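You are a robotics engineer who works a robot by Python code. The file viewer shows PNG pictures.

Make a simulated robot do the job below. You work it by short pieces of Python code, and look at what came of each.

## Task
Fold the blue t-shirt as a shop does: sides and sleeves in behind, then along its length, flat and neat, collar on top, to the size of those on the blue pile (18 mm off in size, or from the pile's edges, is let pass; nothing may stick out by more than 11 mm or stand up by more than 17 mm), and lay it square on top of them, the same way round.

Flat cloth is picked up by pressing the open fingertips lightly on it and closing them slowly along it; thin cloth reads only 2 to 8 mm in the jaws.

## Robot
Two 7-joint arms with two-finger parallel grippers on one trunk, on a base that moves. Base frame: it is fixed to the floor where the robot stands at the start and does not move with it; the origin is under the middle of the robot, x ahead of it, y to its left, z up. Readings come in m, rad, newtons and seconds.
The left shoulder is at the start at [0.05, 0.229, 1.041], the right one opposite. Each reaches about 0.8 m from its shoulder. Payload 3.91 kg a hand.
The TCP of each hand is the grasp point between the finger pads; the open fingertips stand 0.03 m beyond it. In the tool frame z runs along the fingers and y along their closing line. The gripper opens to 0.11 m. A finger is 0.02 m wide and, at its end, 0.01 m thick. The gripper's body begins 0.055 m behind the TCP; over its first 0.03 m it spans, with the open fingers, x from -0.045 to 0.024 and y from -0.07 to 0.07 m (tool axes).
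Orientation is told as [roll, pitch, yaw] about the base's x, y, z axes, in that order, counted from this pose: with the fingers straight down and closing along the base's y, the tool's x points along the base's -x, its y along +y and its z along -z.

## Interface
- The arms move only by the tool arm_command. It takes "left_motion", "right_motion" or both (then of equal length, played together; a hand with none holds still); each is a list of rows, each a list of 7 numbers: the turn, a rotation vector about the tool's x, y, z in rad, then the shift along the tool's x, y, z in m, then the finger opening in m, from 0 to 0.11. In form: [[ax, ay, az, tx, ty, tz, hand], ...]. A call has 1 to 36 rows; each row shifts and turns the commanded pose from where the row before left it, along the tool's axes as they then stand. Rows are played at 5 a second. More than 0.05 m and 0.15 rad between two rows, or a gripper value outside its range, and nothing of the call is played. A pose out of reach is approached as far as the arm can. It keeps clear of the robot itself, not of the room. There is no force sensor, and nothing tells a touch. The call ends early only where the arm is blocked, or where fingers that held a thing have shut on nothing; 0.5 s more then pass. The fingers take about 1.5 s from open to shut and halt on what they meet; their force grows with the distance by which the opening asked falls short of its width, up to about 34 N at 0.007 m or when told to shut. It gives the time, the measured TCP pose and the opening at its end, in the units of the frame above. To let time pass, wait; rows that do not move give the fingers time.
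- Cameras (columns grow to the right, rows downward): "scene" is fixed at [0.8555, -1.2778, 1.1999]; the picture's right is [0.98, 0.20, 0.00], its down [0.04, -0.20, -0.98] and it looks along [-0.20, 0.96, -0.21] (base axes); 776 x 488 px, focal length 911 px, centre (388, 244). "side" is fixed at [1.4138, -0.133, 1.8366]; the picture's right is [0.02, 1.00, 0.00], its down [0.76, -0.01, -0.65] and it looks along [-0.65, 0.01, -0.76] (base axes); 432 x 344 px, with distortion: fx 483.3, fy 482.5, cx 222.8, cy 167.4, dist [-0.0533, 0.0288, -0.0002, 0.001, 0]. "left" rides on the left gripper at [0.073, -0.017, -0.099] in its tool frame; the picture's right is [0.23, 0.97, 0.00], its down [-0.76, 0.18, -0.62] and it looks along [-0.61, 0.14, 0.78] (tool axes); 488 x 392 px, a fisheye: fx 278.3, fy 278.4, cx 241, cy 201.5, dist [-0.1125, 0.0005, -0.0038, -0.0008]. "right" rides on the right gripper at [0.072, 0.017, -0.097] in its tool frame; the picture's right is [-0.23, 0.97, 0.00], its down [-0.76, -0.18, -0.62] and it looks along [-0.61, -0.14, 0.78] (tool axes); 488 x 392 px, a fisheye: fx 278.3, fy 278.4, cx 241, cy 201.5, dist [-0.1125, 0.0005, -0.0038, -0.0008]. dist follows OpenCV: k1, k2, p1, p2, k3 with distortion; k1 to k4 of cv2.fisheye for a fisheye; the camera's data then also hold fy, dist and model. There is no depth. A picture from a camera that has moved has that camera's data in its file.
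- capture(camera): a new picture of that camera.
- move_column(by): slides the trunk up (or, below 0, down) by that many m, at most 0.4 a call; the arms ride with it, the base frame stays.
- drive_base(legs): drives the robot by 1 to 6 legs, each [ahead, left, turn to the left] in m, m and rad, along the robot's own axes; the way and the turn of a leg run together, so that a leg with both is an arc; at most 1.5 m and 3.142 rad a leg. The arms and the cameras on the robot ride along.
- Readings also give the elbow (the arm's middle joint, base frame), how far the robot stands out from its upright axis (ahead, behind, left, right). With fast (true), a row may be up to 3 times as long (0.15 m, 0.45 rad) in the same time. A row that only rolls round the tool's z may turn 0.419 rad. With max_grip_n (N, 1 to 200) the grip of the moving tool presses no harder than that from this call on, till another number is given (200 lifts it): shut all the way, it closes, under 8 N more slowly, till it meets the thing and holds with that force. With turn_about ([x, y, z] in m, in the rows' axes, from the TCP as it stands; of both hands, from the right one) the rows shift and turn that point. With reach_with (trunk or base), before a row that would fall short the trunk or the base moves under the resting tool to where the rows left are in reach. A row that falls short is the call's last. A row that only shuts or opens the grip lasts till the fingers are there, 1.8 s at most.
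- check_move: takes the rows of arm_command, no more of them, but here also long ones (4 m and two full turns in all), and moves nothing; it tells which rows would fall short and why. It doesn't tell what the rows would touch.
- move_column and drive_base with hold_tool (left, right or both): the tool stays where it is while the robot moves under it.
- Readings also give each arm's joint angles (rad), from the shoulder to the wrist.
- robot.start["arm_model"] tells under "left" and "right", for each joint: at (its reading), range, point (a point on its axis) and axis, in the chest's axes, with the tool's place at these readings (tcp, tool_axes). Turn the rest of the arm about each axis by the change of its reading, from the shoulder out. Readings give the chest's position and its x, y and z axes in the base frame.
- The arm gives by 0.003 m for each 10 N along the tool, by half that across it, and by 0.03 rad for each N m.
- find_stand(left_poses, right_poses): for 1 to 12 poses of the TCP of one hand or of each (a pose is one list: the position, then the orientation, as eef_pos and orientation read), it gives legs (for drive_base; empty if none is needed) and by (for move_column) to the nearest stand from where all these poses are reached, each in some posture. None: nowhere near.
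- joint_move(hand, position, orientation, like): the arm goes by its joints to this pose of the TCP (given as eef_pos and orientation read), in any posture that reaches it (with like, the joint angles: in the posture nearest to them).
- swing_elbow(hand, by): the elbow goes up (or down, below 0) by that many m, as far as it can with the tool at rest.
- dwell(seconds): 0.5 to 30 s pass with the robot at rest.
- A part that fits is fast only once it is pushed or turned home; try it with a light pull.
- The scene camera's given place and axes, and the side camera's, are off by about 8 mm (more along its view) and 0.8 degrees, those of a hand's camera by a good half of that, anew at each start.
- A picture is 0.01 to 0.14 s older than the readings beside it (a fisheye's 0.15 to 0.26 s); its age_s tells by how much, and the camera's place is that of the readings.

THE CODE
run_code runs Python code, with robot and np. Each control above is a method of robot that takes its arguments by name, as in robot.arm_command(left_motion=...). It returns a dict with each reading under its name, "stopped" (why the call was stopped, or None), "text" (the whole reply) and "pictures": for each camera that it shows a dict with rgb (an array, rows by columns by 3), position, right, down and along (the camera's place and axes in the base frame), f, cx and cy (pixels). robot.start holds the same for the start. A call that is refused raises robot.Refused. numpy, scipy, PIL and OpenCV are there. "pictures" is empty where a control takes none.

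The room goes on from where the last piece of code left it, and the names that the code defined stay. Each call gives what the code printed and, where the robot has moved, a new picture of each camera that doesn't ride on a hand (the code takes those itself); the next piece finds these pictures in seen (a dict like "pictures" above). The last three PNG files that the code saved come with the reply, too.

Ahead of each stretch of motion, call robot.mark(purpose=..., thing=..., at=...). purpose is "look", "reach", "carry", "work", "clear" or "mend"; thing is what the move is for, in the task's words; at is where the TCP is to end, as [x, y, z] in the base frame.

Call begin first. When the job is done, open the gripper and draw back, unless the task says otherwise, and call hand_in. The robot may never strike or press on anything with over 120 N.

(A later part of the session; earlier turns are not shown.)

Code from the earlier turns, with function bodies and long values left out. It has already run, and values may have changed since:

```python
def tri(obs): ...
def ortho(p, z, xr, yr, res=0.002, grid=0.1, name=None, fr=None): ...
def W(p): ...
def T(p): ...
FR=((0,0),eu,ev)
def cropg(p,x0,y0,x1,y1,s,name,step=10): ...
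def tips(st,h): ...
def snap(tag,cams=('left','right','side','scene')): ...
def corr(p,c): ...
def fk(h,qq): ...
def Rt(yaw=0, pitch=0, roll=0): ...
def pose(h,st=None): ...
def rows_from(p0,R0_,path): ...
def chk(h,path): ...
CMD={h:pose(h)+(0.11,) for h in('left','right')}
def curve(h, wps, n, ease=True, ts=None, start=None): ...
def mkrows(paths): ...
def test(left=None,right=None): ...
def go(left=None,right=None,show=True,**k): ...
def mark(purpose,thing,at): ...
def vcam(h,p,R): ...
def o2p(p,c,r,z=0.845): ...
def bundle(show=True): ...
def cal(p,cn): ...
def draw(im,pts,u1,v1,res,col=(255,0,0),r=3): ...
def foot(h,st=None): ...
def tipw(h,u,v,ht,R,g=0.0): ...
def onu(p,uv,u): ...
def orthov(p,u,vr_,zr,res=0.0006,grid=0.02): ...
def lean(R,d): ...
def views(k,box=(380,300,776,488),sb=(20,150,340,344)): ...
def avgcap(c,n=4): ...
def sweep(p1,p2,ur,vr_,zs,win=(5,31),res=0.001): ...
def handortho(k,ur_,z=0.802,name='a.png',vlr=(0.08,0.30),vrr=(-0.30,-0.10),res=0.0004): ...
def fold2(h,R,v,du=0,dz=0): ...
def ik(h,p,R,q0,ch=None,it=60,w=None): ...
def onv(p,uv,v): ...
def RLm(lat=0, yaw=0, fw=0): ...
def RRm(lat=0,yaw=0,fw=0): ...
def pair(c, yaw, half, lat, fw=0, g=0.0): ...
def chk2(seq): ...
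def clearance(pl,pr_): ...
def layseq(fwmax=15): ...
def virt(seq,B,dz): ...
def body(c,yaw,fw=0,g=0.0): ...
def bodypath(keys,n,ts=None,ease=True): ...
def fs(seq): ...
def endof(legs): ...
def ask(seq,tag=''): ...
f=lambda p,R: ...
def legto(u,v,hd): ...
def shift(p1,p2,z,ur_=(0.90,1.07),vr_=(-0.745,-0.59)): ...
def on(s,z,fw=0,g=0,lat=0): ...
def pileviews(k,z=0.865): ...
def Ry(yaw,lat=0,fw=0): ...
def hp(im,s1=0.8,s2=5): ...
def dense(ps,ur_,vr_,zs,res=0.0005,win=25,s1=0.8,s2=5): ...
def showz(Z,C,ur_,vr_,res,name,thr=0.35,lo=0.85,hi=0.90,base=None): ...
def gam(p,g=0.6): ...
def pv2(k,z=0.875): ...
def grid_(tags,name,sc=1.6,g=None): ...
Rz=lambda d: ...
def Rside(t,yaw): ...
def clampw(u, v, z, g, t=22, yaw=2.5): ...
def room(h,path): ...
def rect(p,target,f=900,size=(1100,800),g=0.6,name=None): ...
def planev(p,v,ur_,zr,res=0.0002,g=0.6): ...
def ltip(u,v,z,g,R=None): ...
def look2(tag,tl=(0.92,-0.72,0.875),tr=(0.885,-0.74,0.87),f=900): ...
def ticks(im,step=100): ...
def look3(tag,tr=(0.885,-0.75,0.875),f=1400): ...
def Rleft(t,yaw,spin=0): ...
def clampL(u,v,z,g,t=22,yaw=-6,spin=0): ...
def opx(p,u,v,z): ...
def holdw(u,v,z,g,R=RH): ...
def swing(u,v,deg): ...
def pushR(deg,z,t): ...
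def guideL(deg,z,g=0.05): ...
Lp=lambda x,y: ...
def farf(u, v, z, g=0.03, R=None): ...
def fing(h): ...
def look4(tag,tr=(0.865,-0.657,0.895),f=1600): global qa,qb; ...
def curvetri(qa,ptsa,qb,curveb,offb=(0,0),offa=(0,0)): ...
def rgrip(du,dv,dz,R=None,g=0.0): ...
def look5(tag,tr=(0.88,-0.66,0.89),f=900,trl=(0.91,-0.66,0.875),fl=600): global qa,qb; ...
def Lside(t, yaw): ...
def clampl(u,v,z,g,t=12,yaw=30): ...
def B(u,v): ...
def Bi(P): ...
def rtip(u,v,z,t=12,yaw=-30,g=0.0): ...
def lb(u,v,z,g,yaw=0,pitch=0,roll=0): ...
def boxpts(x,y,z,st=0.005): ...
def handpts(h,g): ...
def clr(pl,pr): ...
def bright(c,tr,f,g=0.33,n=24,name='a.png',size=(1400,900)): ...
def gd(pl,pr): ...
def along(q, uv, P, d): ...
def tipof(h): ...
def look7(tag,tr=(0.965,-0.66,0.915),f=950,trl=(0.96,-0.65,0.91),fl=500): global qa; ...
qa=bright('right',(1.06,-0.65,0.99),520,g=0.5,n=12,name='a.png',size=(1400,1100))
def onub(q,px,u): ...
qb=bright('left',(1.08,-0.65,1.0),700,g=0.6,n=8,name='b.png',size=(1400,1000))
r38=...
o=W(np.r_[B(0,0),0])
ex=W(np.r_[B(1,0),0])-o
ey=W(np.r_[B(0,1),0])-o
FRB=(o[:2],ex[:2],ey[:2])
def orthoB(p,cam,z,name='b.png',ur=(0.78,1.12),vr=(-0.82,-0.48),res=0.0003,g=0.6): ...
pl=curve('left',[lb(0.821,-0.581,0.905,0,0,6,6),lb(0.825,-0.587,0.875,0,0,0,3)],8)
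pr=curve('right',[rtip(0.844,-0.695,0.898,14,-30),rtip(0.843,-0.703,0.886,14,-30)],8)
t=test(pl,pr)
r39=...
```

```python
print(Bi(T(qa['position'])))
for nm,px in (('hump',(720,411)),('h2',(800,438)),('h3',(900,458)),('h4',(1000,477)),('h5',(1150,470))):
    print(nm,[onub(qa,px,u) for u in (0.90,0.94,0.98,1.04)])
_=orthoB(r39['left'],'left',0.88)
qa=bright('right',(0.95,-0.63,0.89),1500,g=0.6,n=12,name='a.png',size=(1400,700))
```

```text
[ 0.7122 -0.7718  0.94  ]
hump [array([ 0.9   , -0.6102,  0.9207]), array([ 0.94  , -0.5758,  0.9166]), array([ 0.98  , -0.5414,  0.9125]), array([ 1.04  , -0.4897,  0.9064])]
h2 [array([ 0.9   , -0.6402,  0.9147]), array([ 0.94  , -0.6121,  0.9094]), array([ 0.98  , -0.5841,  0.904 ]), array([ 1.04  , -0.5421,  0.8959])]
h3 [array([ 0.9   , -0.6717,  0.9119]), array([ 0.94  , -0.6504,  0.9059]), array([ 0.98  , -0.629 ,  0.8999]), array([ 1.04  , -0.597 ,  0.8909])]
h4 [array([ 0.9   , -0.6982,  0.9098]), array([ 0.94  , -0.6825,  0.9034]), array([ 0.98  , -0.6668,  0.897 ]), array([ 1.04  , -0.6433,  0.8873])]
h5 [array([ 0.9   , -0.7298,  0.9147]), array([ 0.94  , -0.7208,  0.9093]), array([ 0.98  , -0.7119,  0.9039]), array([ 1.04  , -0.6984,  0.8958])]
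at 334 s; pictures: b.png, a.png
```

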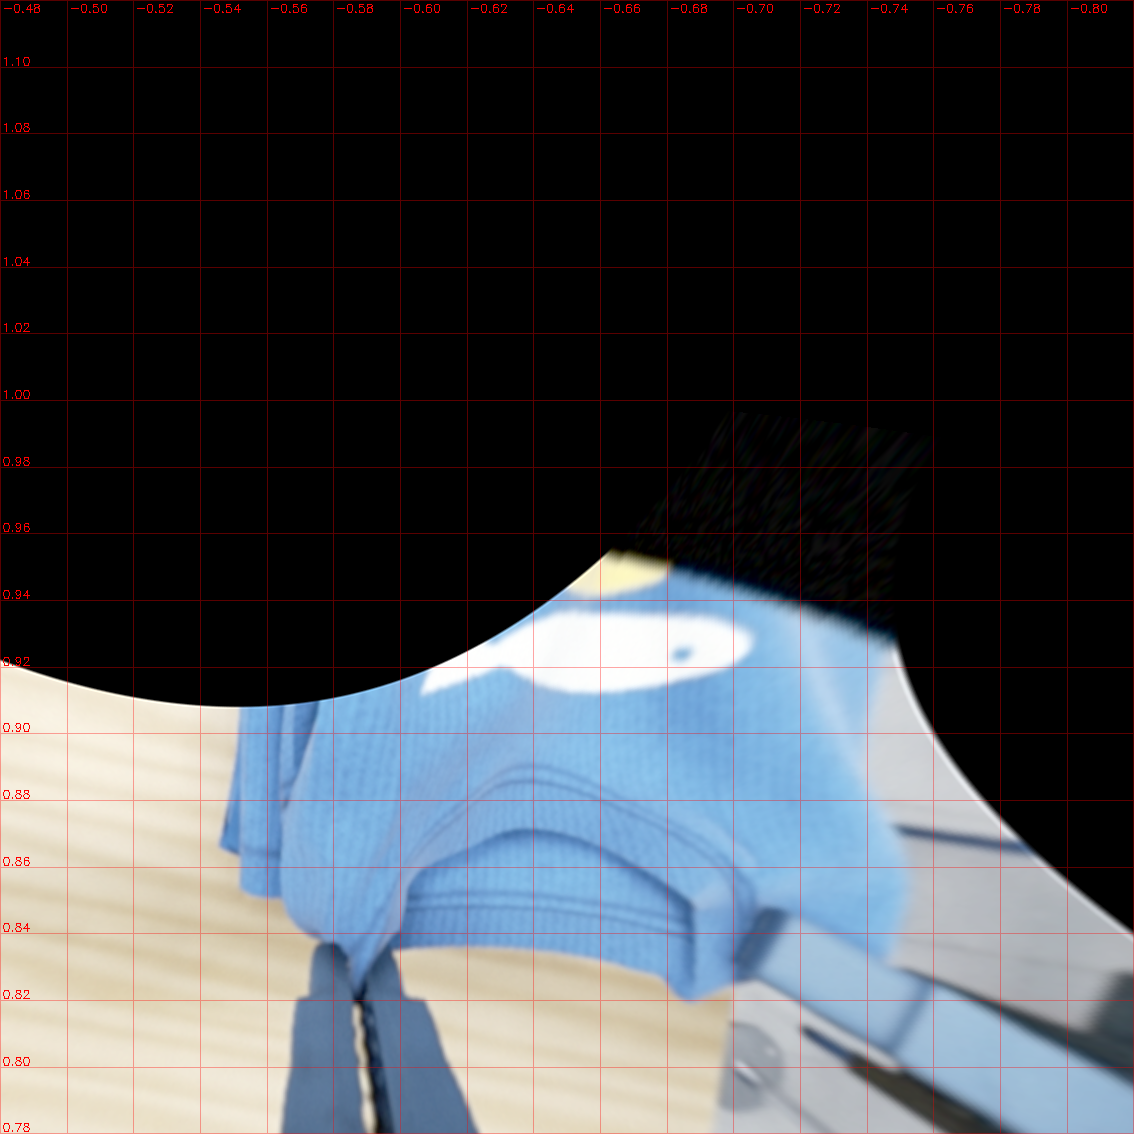

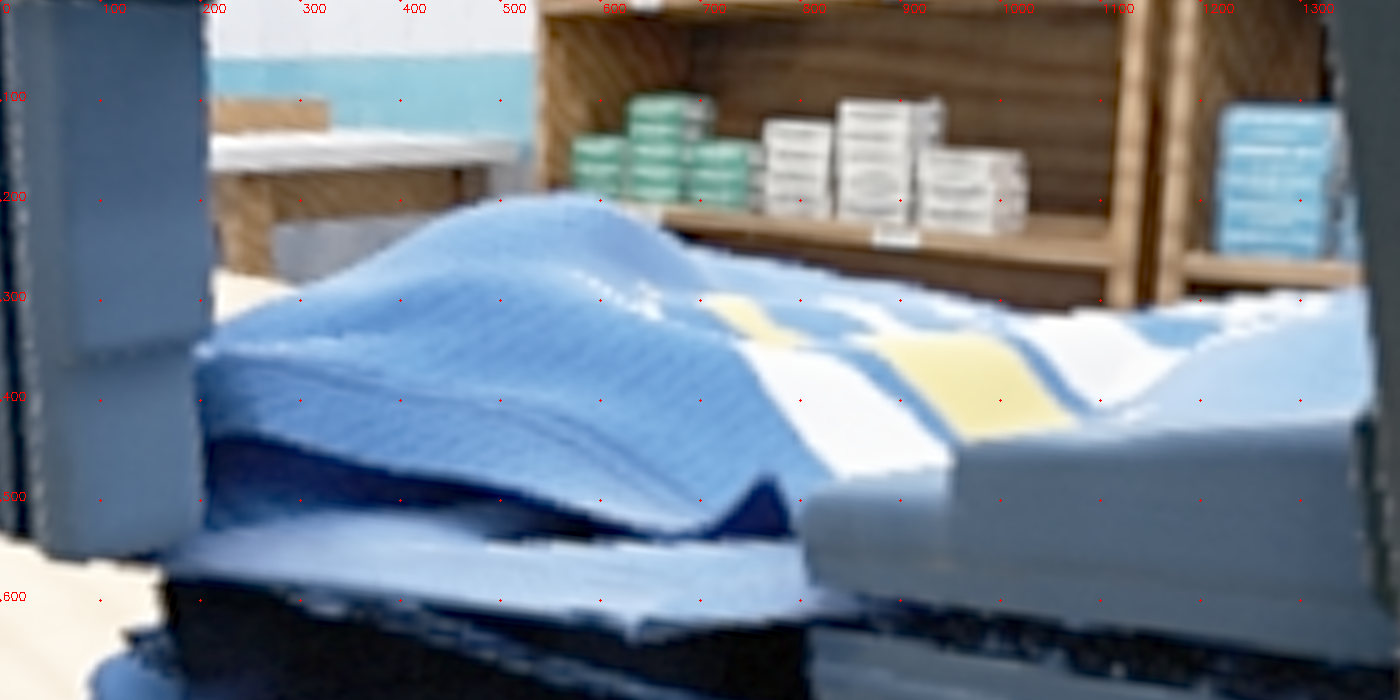

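```python
mark('clear','blue t-shirt',np.r_[B(0.905,-0.625),1.03])
p0=CMD['left']
pl=[(p0[0],p0[1],0.014)]*3
pl+=curve('left',[lb(0.820,-0.587,0.90,0.014,0,2,2),lb(0.85,-0.60,0.98,0.012,0,8,0),lb(0.905,-0.625,1.03,0.012,0,14,0)],12,start=pl[-1])
t=test(pl,None);print(t)
if t.startswith('every'):
    go(pl,None);r40=look7('r40',tr=(0.93,-0.64,0.885),f=1100,trl=(0.95,-0.65,0.88),fl=800)
    _=orthoB(r40['left'],'left',0.885,name='c.png')
```

```text
every row is in reach
t 342.3 stopped None base [ 0.4772 -0.5189] -0.0726 chest [ 0.4741 -0.5155  1.041 ]
  left [ 0.9133 -0.6479  1.0577] [   0.    14.2 -173.7] grip 0.0113 q [2.152, -0.108, -1.658, 1.196, -1.225, 1.625, 1.47] elb [ 0.793 -0.364  1.208]
  right [ 0.8611 -0.7624  0.8938] [ 76.    0.1 -20.5] grip 0.0025 q [1.874, 1.433, -2.246, 2.016, -0.079, 0.672, 2.878] elb [ 0.542 -1.056  1.046]
  err left [ 0.6  0.7 -1.4] mm [ 0.02 -0.21  0.09]
["left joints allow a turn about the tool's z of: [4.363, -1.571]"]
at 342 s; pictures: scene, side, b.png, a.png, c.png
```

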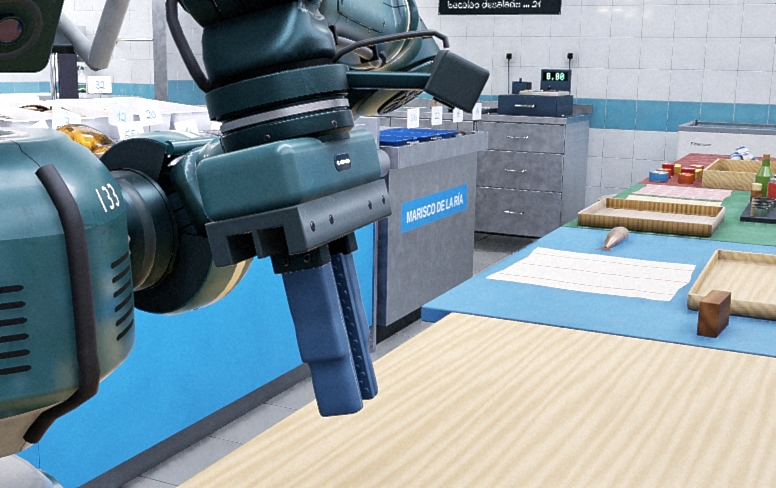

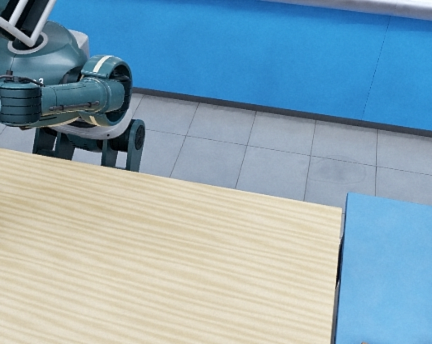

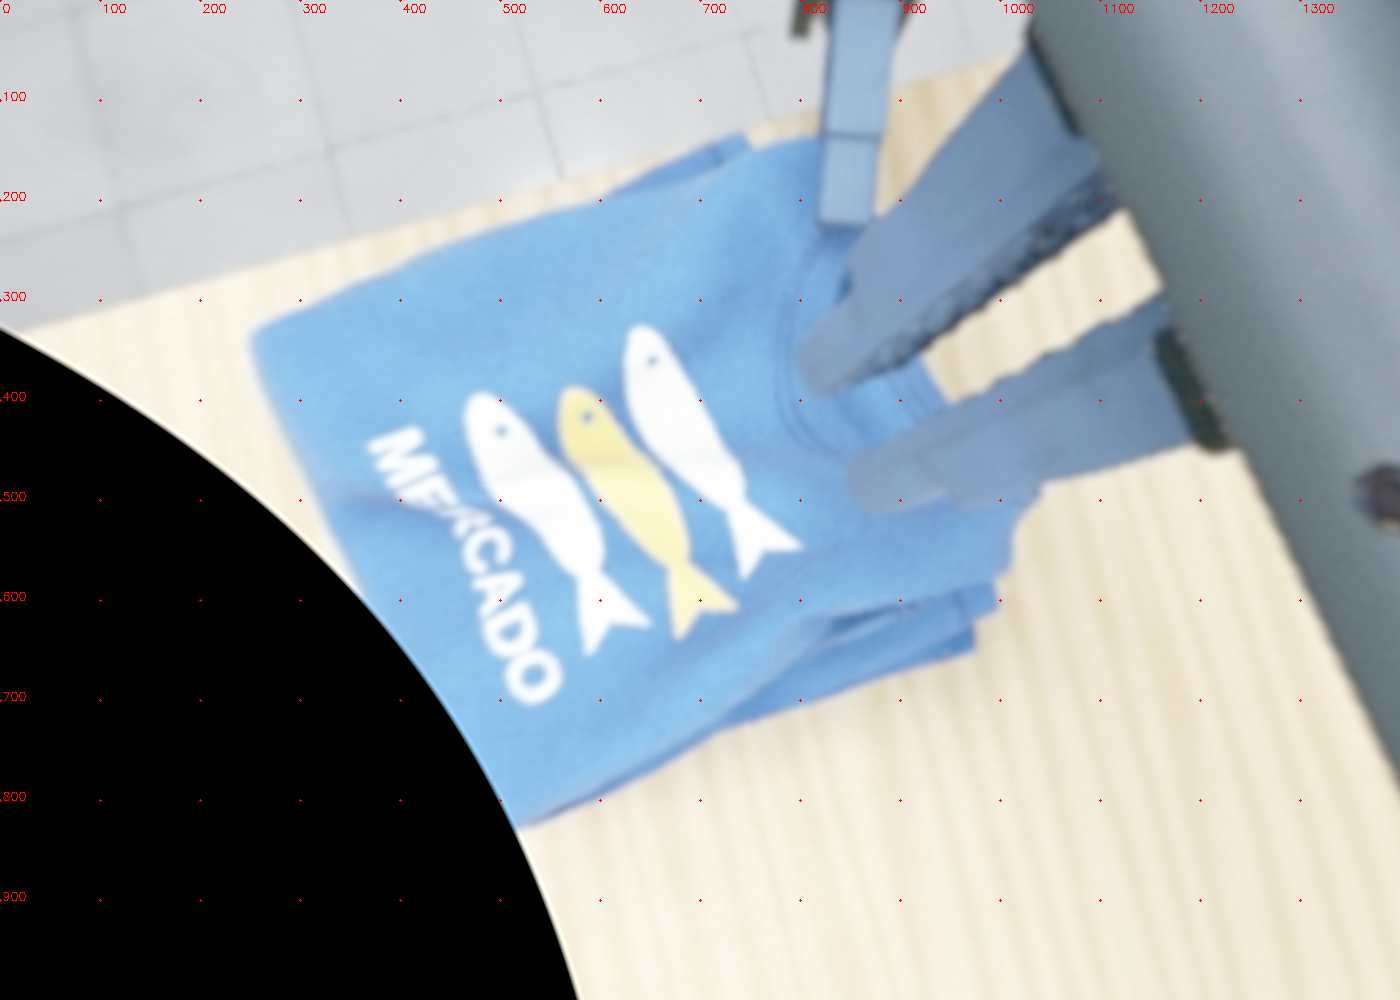

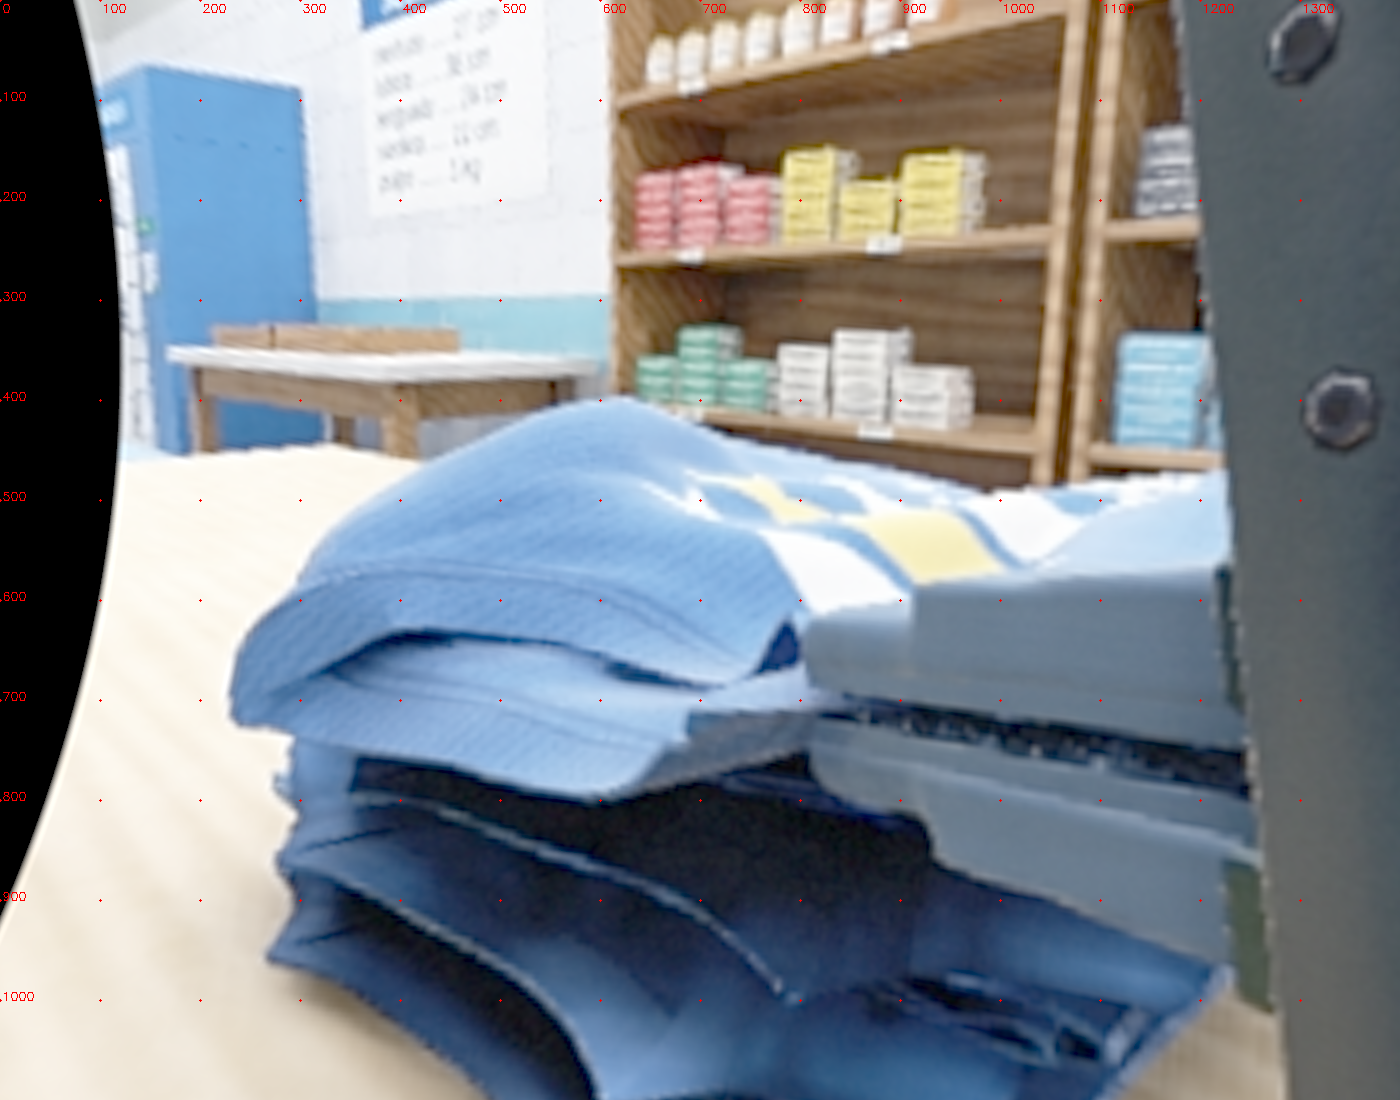

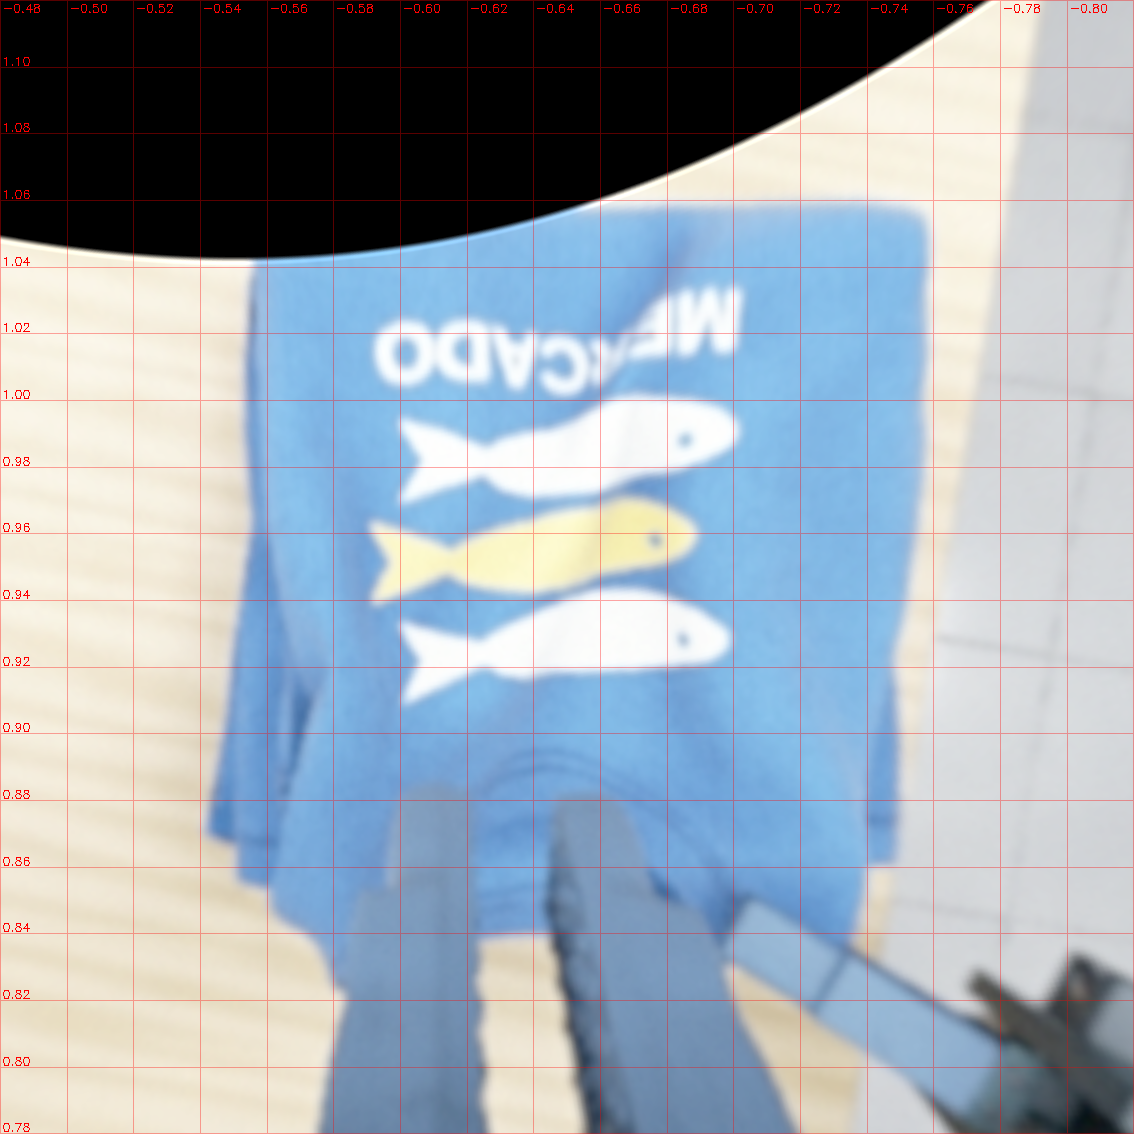

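```python
q1=r40['qb']
mark('reach','blue t-shirt',np.r_[B(0.945,-0.585),0.965])
pl=curve('left',[lb(0.945,-0.585,0.965,0.012,0,8,0)],6)
t=test(pl,None);print(t)
if t.startswith('every'):
    go(pl,None);r41=look7('r41',tr=(0.93,-0.64,0.885),f=1100,trl=(0.97,-0.64,0.88),fl=650)
    _=orthoB(r41['left'],'left',0.885,name='c.png')
```

```text
every row is in reach
t 344.0 stopped None base [ 0.4772 -0.5189] -0.0726 chest [ 0.4741 -0.5155  1.041 ]
  left [ 0.9492 -0.6012  0.994 ] [ 1.000e-01  8.500e+00 -1.737e+02] grip 0.0113 q [2.014, 0.037, -1.723, 1.286, -1.255, 1.55, 1.403] elb [ 0.821 -0.321  1.172]
  right [ 0.861  -0.7624  0.8939] [ 76.    0.1 -20.5] grip 0.0025 q [1.874, 1.433, -2.246, 2.016, -0.079, 0.672, 2.878] elb [ 0.542 -1.056  1.046]
  err left [ 0.6  1.1 -0.7] mm [-0.06 -0.49  0.07]
["left joints allow a turn about the tool's z of: [4.363, -2.094]"]
at 344 s; pictures: scene, side, b.png, a.png, c.png
```

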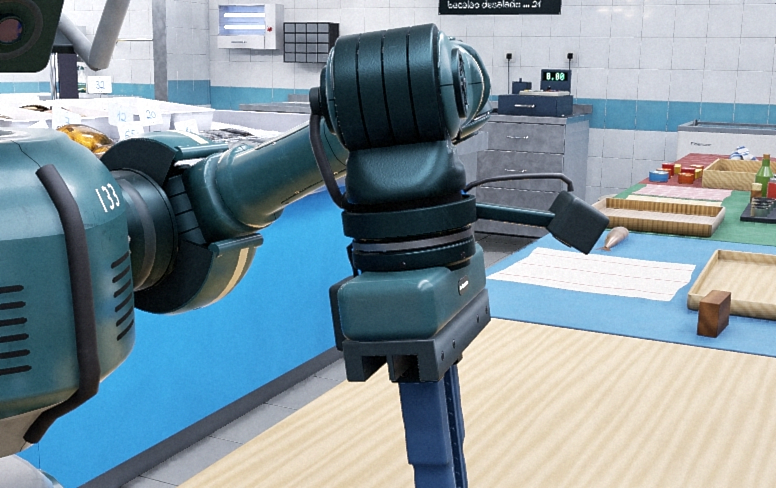

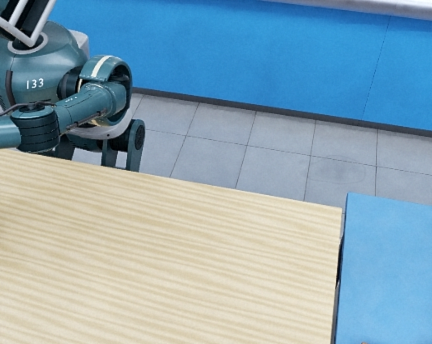

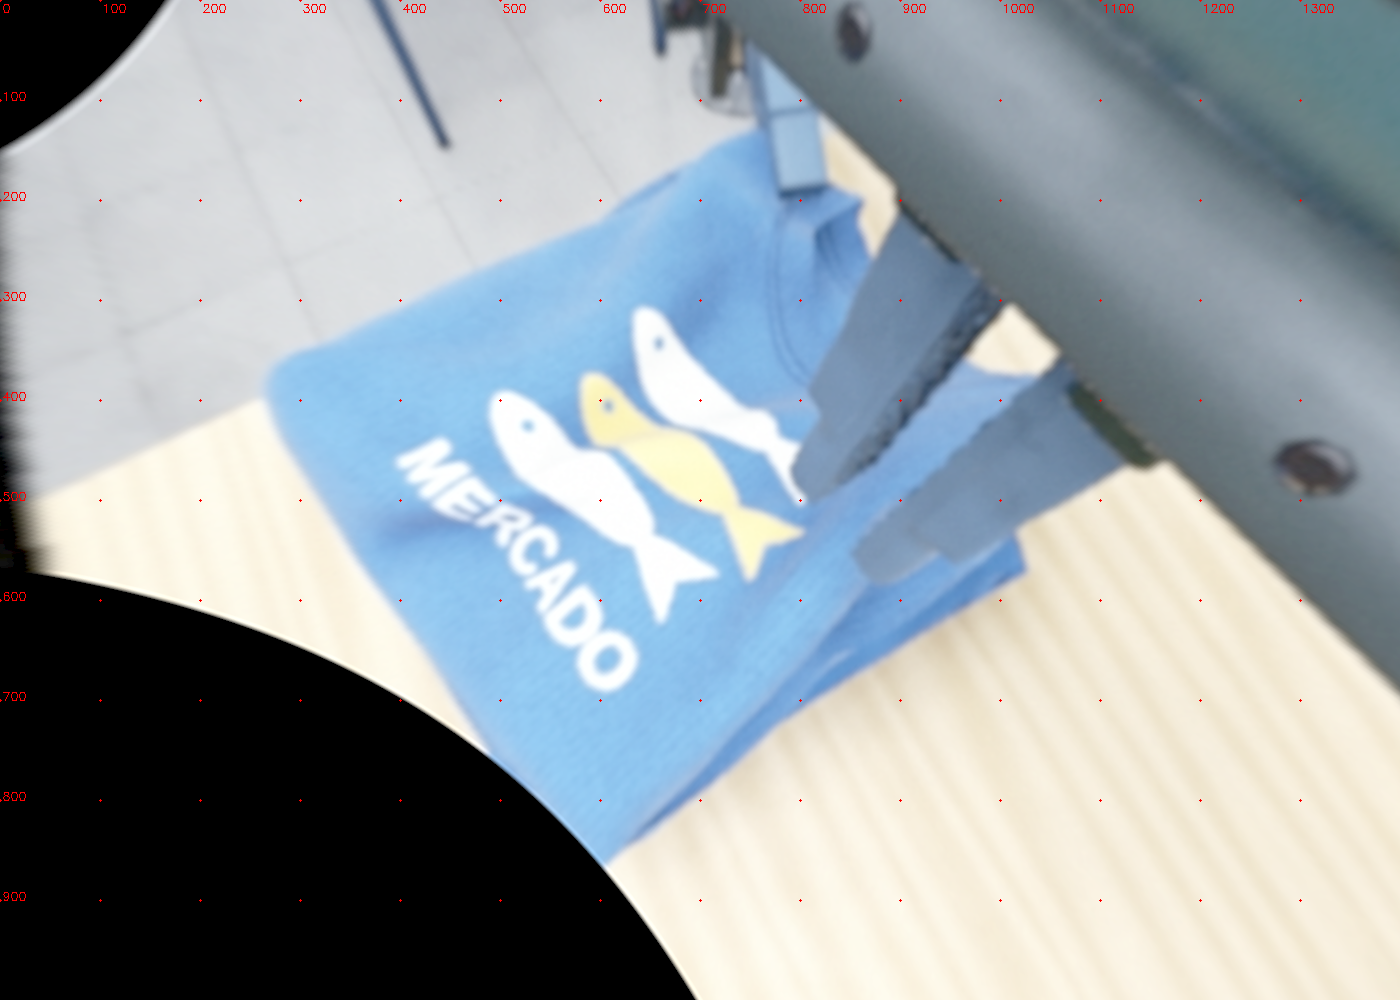

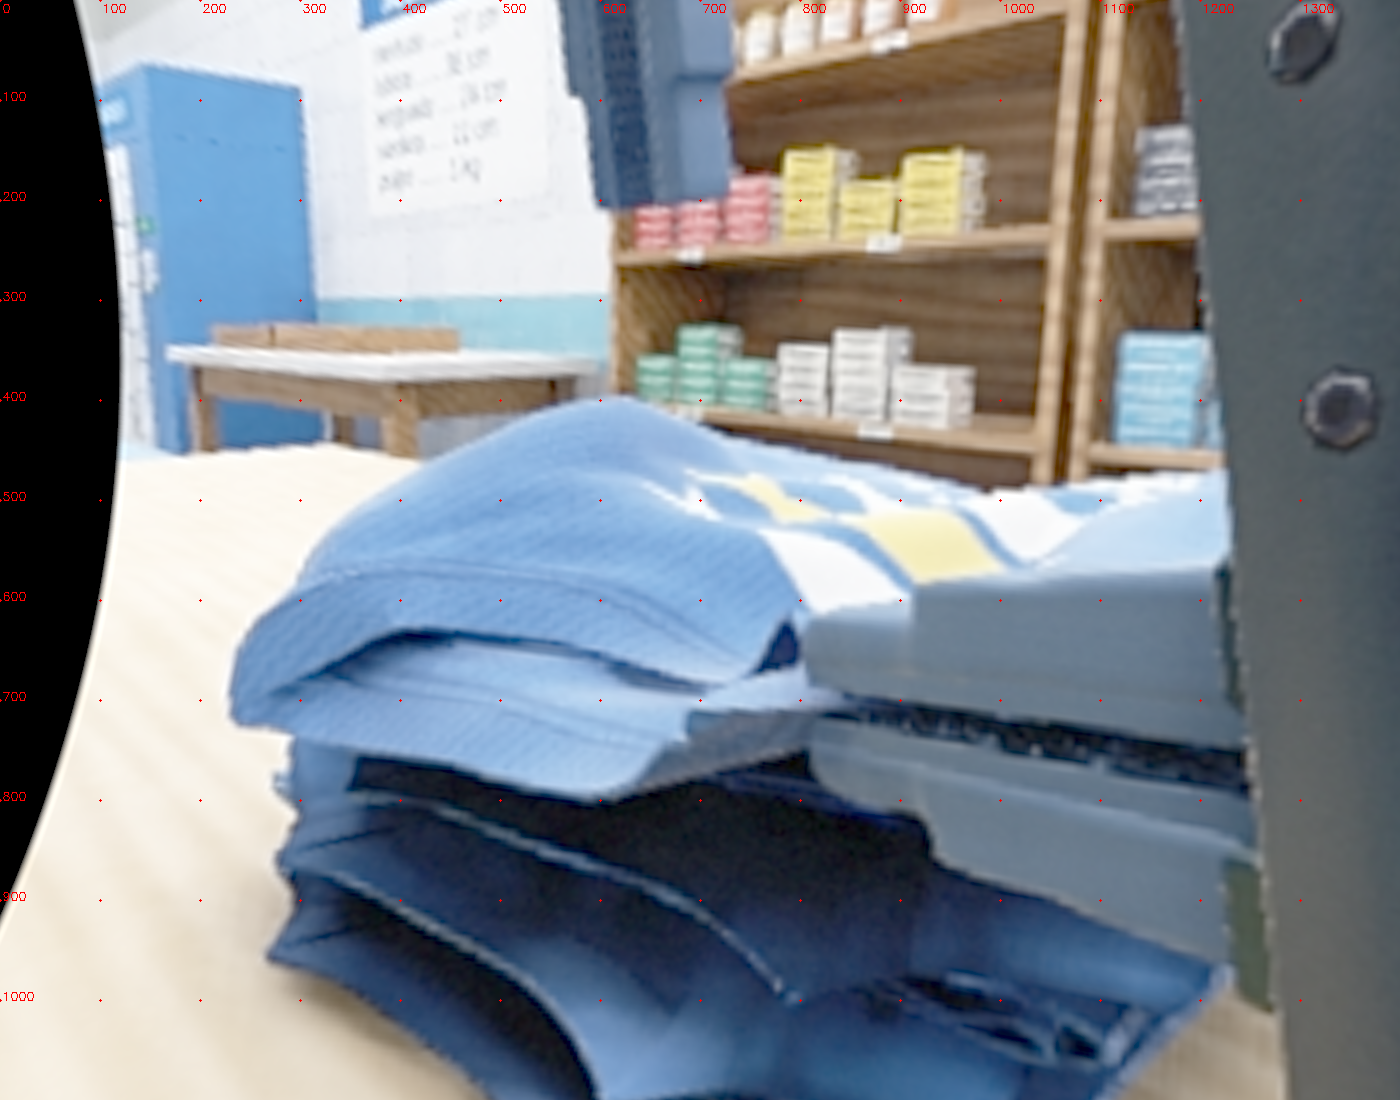

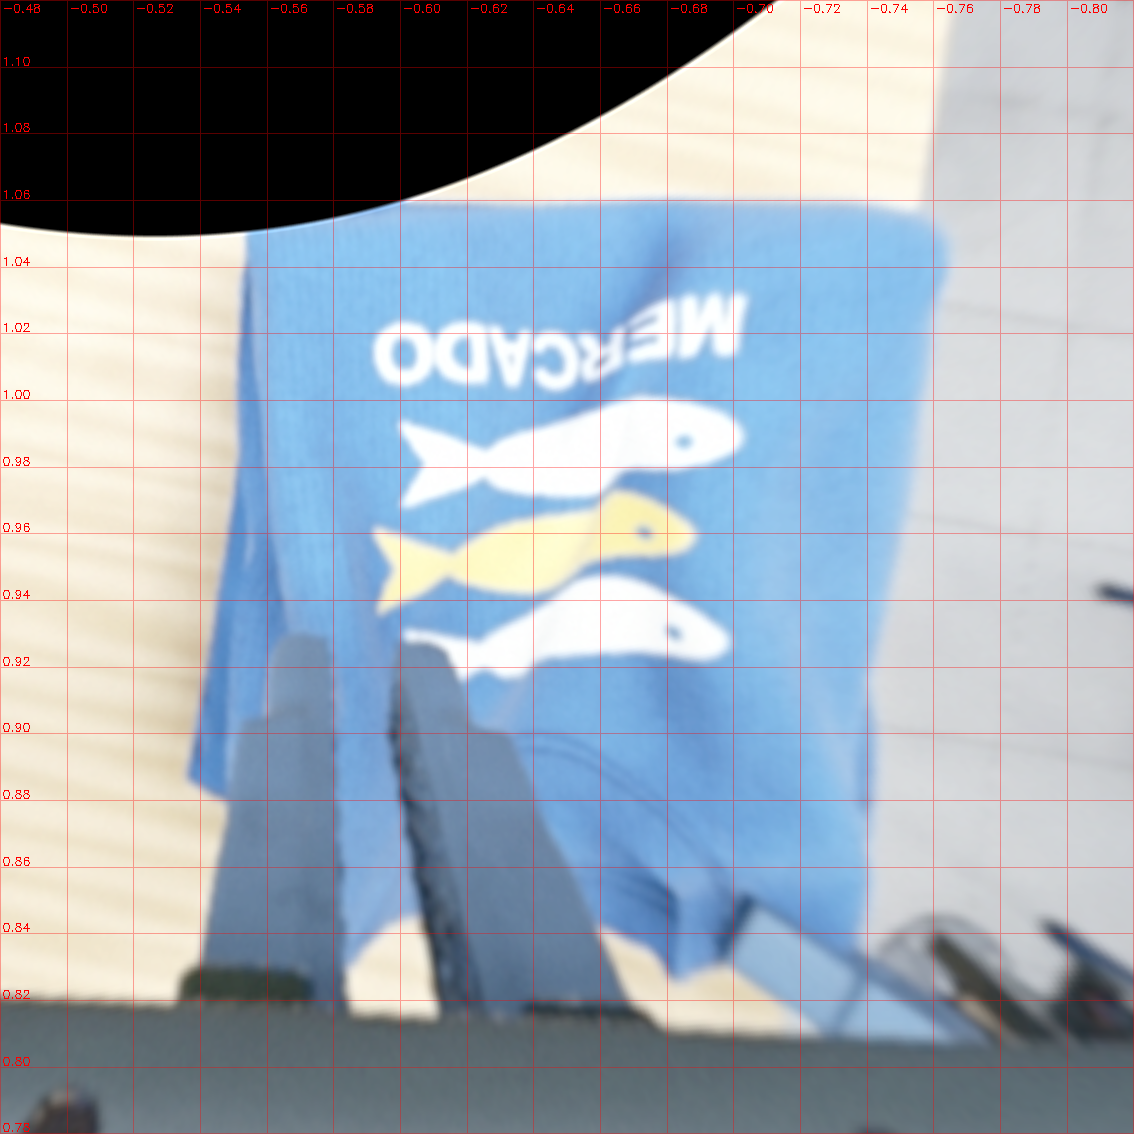

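```python
q2=qb
F={'eye1':((652,361),(659,343)),'eye2':((587,417),(608,406)),'eye3':((502,431),(528,426)),'t2a':((739,607),(803,531)),'t2b':((677,640),(750,580)),'t3a':((652,625),(718,574)),'t3b':((588,656),(661,622)),'O':((534,677),(607,660)),'n2':((676,562),(730,510)),'n3':((595,568),(645,540)),'Mtop':((420,430),(443,440))}
for k,(a,b) in F.items():
    X,e=tri([(q1,a),(q2,b)]);print(k,Bi(T(X)),e)
```

```text
eye1 [ 0.9275 -0.6868  0.8757] [array([0.9, 0.3]), array([-0.9, -0.2])]
eye2 [ 0.9585 -0.6789  0.8729] [array([0.8, 0.3]), array([-0.8, -0.1])]
eye3 [ 0.9877 -0.685   0.8849] [array([0.6, 0.1]), array([-0.6, -0. ])]
t2a [ 0.9389 -0.5925  0.8951] [array([-0.5, -0.3]), array([0.6, 0.2])]
t2b [ 0.9627 -0.5913  0.8939] [array([0.2, 0.1]), array([-0.2, -0.1])]
t3a [ 0.9688 -0.5996  0.8896] [array([-0.4, -0.2]), array([0.5, 0.1])]
t3b [ 0.9932 -0.5993  0.8892] [array([0.5, 0.2]), array([-0.6, -0.1])]
O [ 1.014 -0.601  0.886] [array([0.1, 0. ]), array([-0.1, -0. ])]
n2 [ 0.9515 -0.6152  0.8865] [array([1.3, 0.7]), array([-1.4, -0.4])]
n3 [ 0.9796 -0.6266  0.8779] [array([-0.3, -0.1]), array([0.4, 0.1])]
Mtop [ 1.0139 -0.6977  0.8876] [array([-0.9, -0.1]), array([0.9, 0. ])]
at 344 s; pictures: none, as the robot has not moved
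```

```python
mark('work','blue t-shirt',np.r_[B(0.94,-0.573),0.876])
pl=curve('left',[lb(0.94,-0.587,0.912,0.012,0,2,0),lb(0.94,-0.578,0.89,0.012,0,0,0),lb(0.94,-0.573,0.876,0.012,0,0,0)],10)
t=test(pl,None);print(t)
if t.startswith('every'):
    go(pl,None);r42=look7('r42',tr=(0.93,-0.64,0.885),f=1100,trl=(0.95,-0.61,0.88),fl=550)
```

```text
every row is in reach
t 346.3 stopped None base [ 0.4772 -0.5189] -0.0726 chest [ 0.4741 -0.5155  1.0406]
  left [ 0.9466 -0.5902  0.906 ] [   0.     0.2 -173.7] grip 0.0113 q [1.861, 0.072, -1.798, 1.319, -1.241, 1.45, 1.381] elb [ 0.839 -0.31   1.125]
  right [ 0.8611 -0.7624  0.8938] [ 76.    0.1 -20.5] grip 0.0025 q [1.874, 1.433, -2.244, 2.016, -0.08, 0.672, 2.882] elb [ 0.542 -1.056  1.046]
  err left [ 0.8  0.6 -0. ] mm [ 0.02 -0.17  0.15]
["left joints allow a turn about the tool's z of: [4.363, -2.094]"]
at 351 s; pictures: scene, side, b.png, a.png
```

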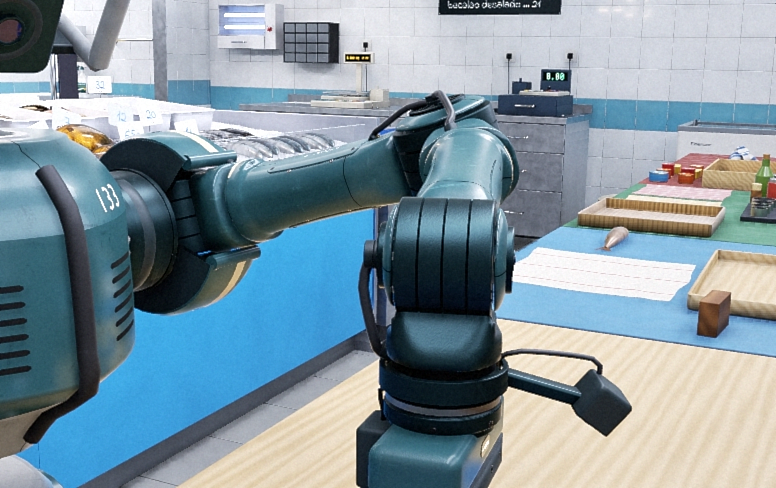

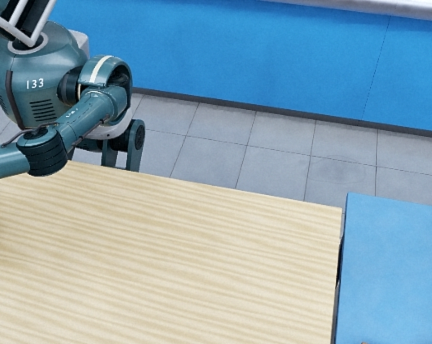

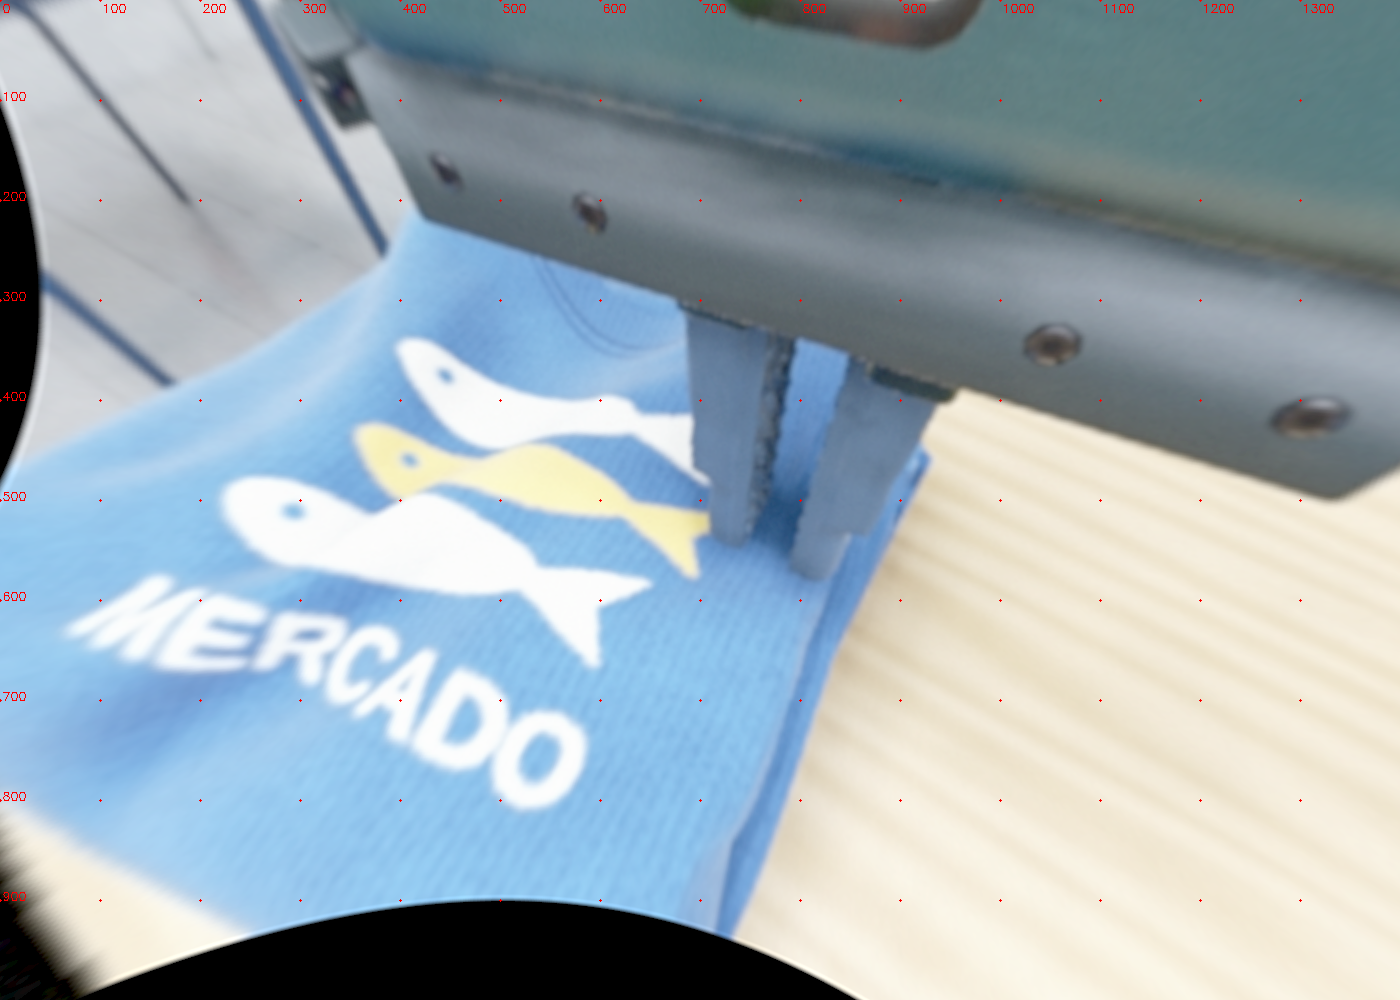

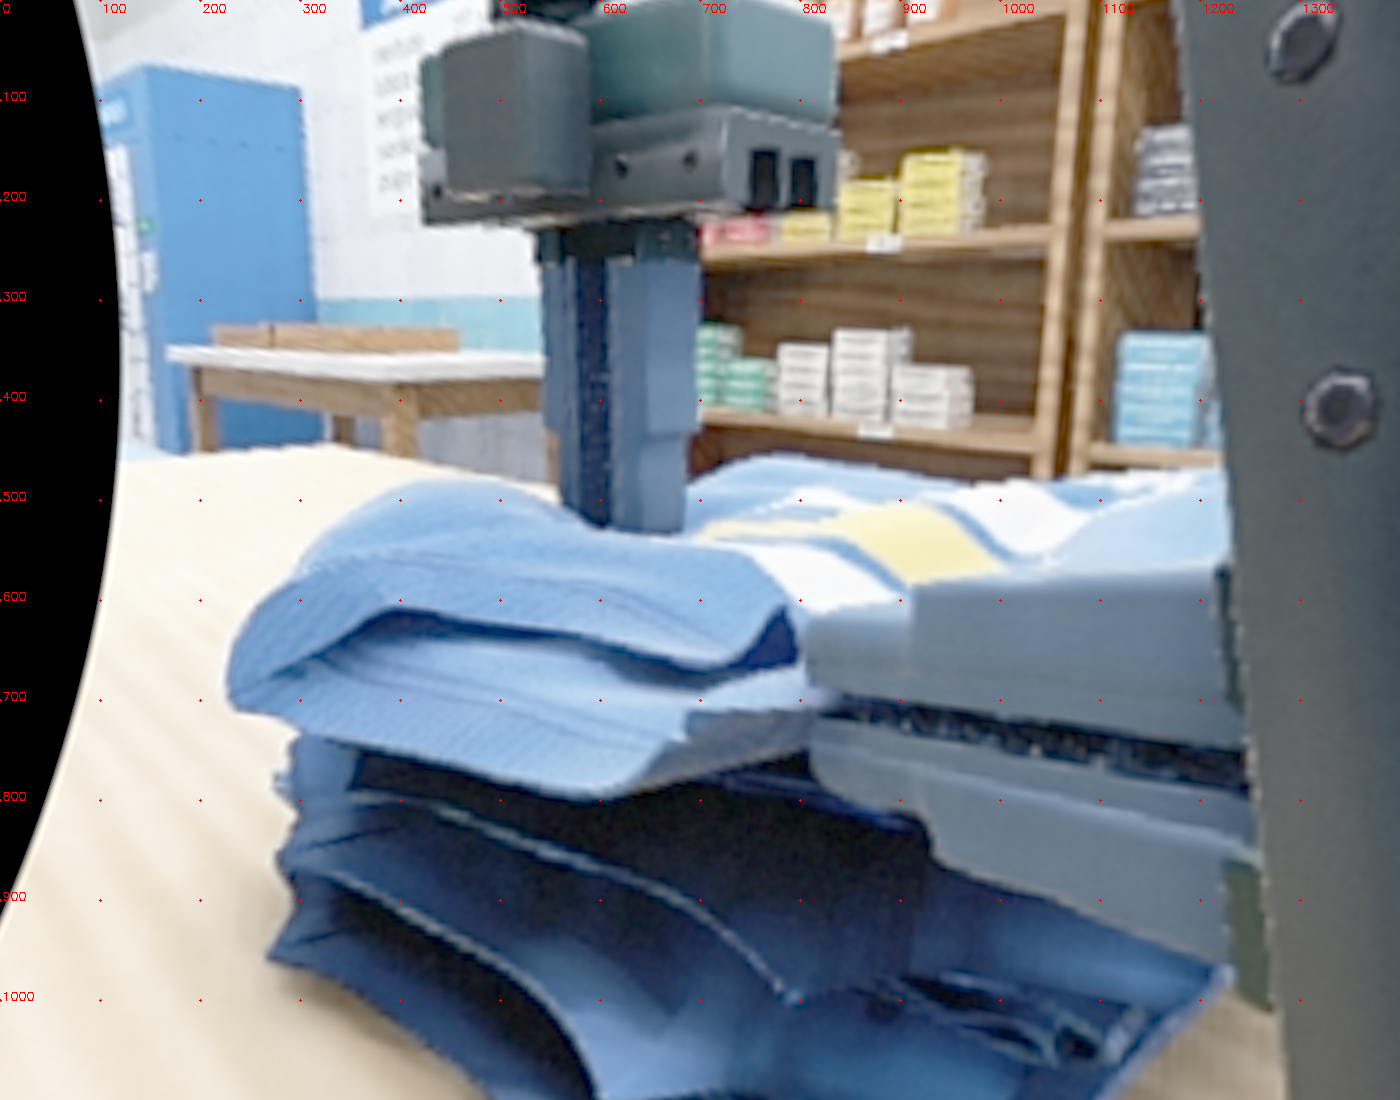

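```python
mark('work','blue t-shirt',np.r_[B(0.885,-0.582),0.935])
pl=curve('left',[lb(0.938,-0.573,0.915,0.012,0,0,0),lb(0.885,-0.582,0.935,0.012,0,4,0)],7)
t=test(pl,None);print(t)
if t.startswith('every'):
    go(pl,None);r43=look7('r43',tr=(0.93,-0.64,0.885),f=1100,trl=(0.92,-0.61,0.88),fl=550)
    for nm,px in (('hump',(620,400)),):
        print(nm,[onub(qa,px,u) for u in (0.90,0.94,0.98,1.04)])
```

```text
every row is in reach
t 352.5 stopped None base [ 0.4772 -0.5189] -0.0726 chest [ 0.4742 -0.5154  1.0406]
  left [ 0.8921 -0.6084  0.9636] [  -0.3    4.2 -173.7] grip 0.0113 q [2.002, 0.052, -1.724, 1.477, -1.201, 1.497, 1.564] elb [ 0.823 -0.315  1.168]
  right [ 0.8611 -0.7623  0.8938] [ 76.    0.1 -20.5] grip 0.0025 q [1.874, 1.433, -2.244, 2.016, -0.08, 0.672, 2.882] elb [ 0.542 -1.056  1.046]
  err left [ 1.1  0.6 -1.3] mm [ 0.3  -0.15  0.11]
["left joints allow a turn about the tool's z of: [4.538, -2.094]"]
hump [array([ 0.9   , -0.6088,  0.9208]), array([ 0.94  , -0.5741,  0.9168]), array([ 0.98  , -0.5394,  0.9127]), array([ 1.04  , -0.4873,  0.9066])]
at 352 s; pictures: scene, side, b.png, a.png
```

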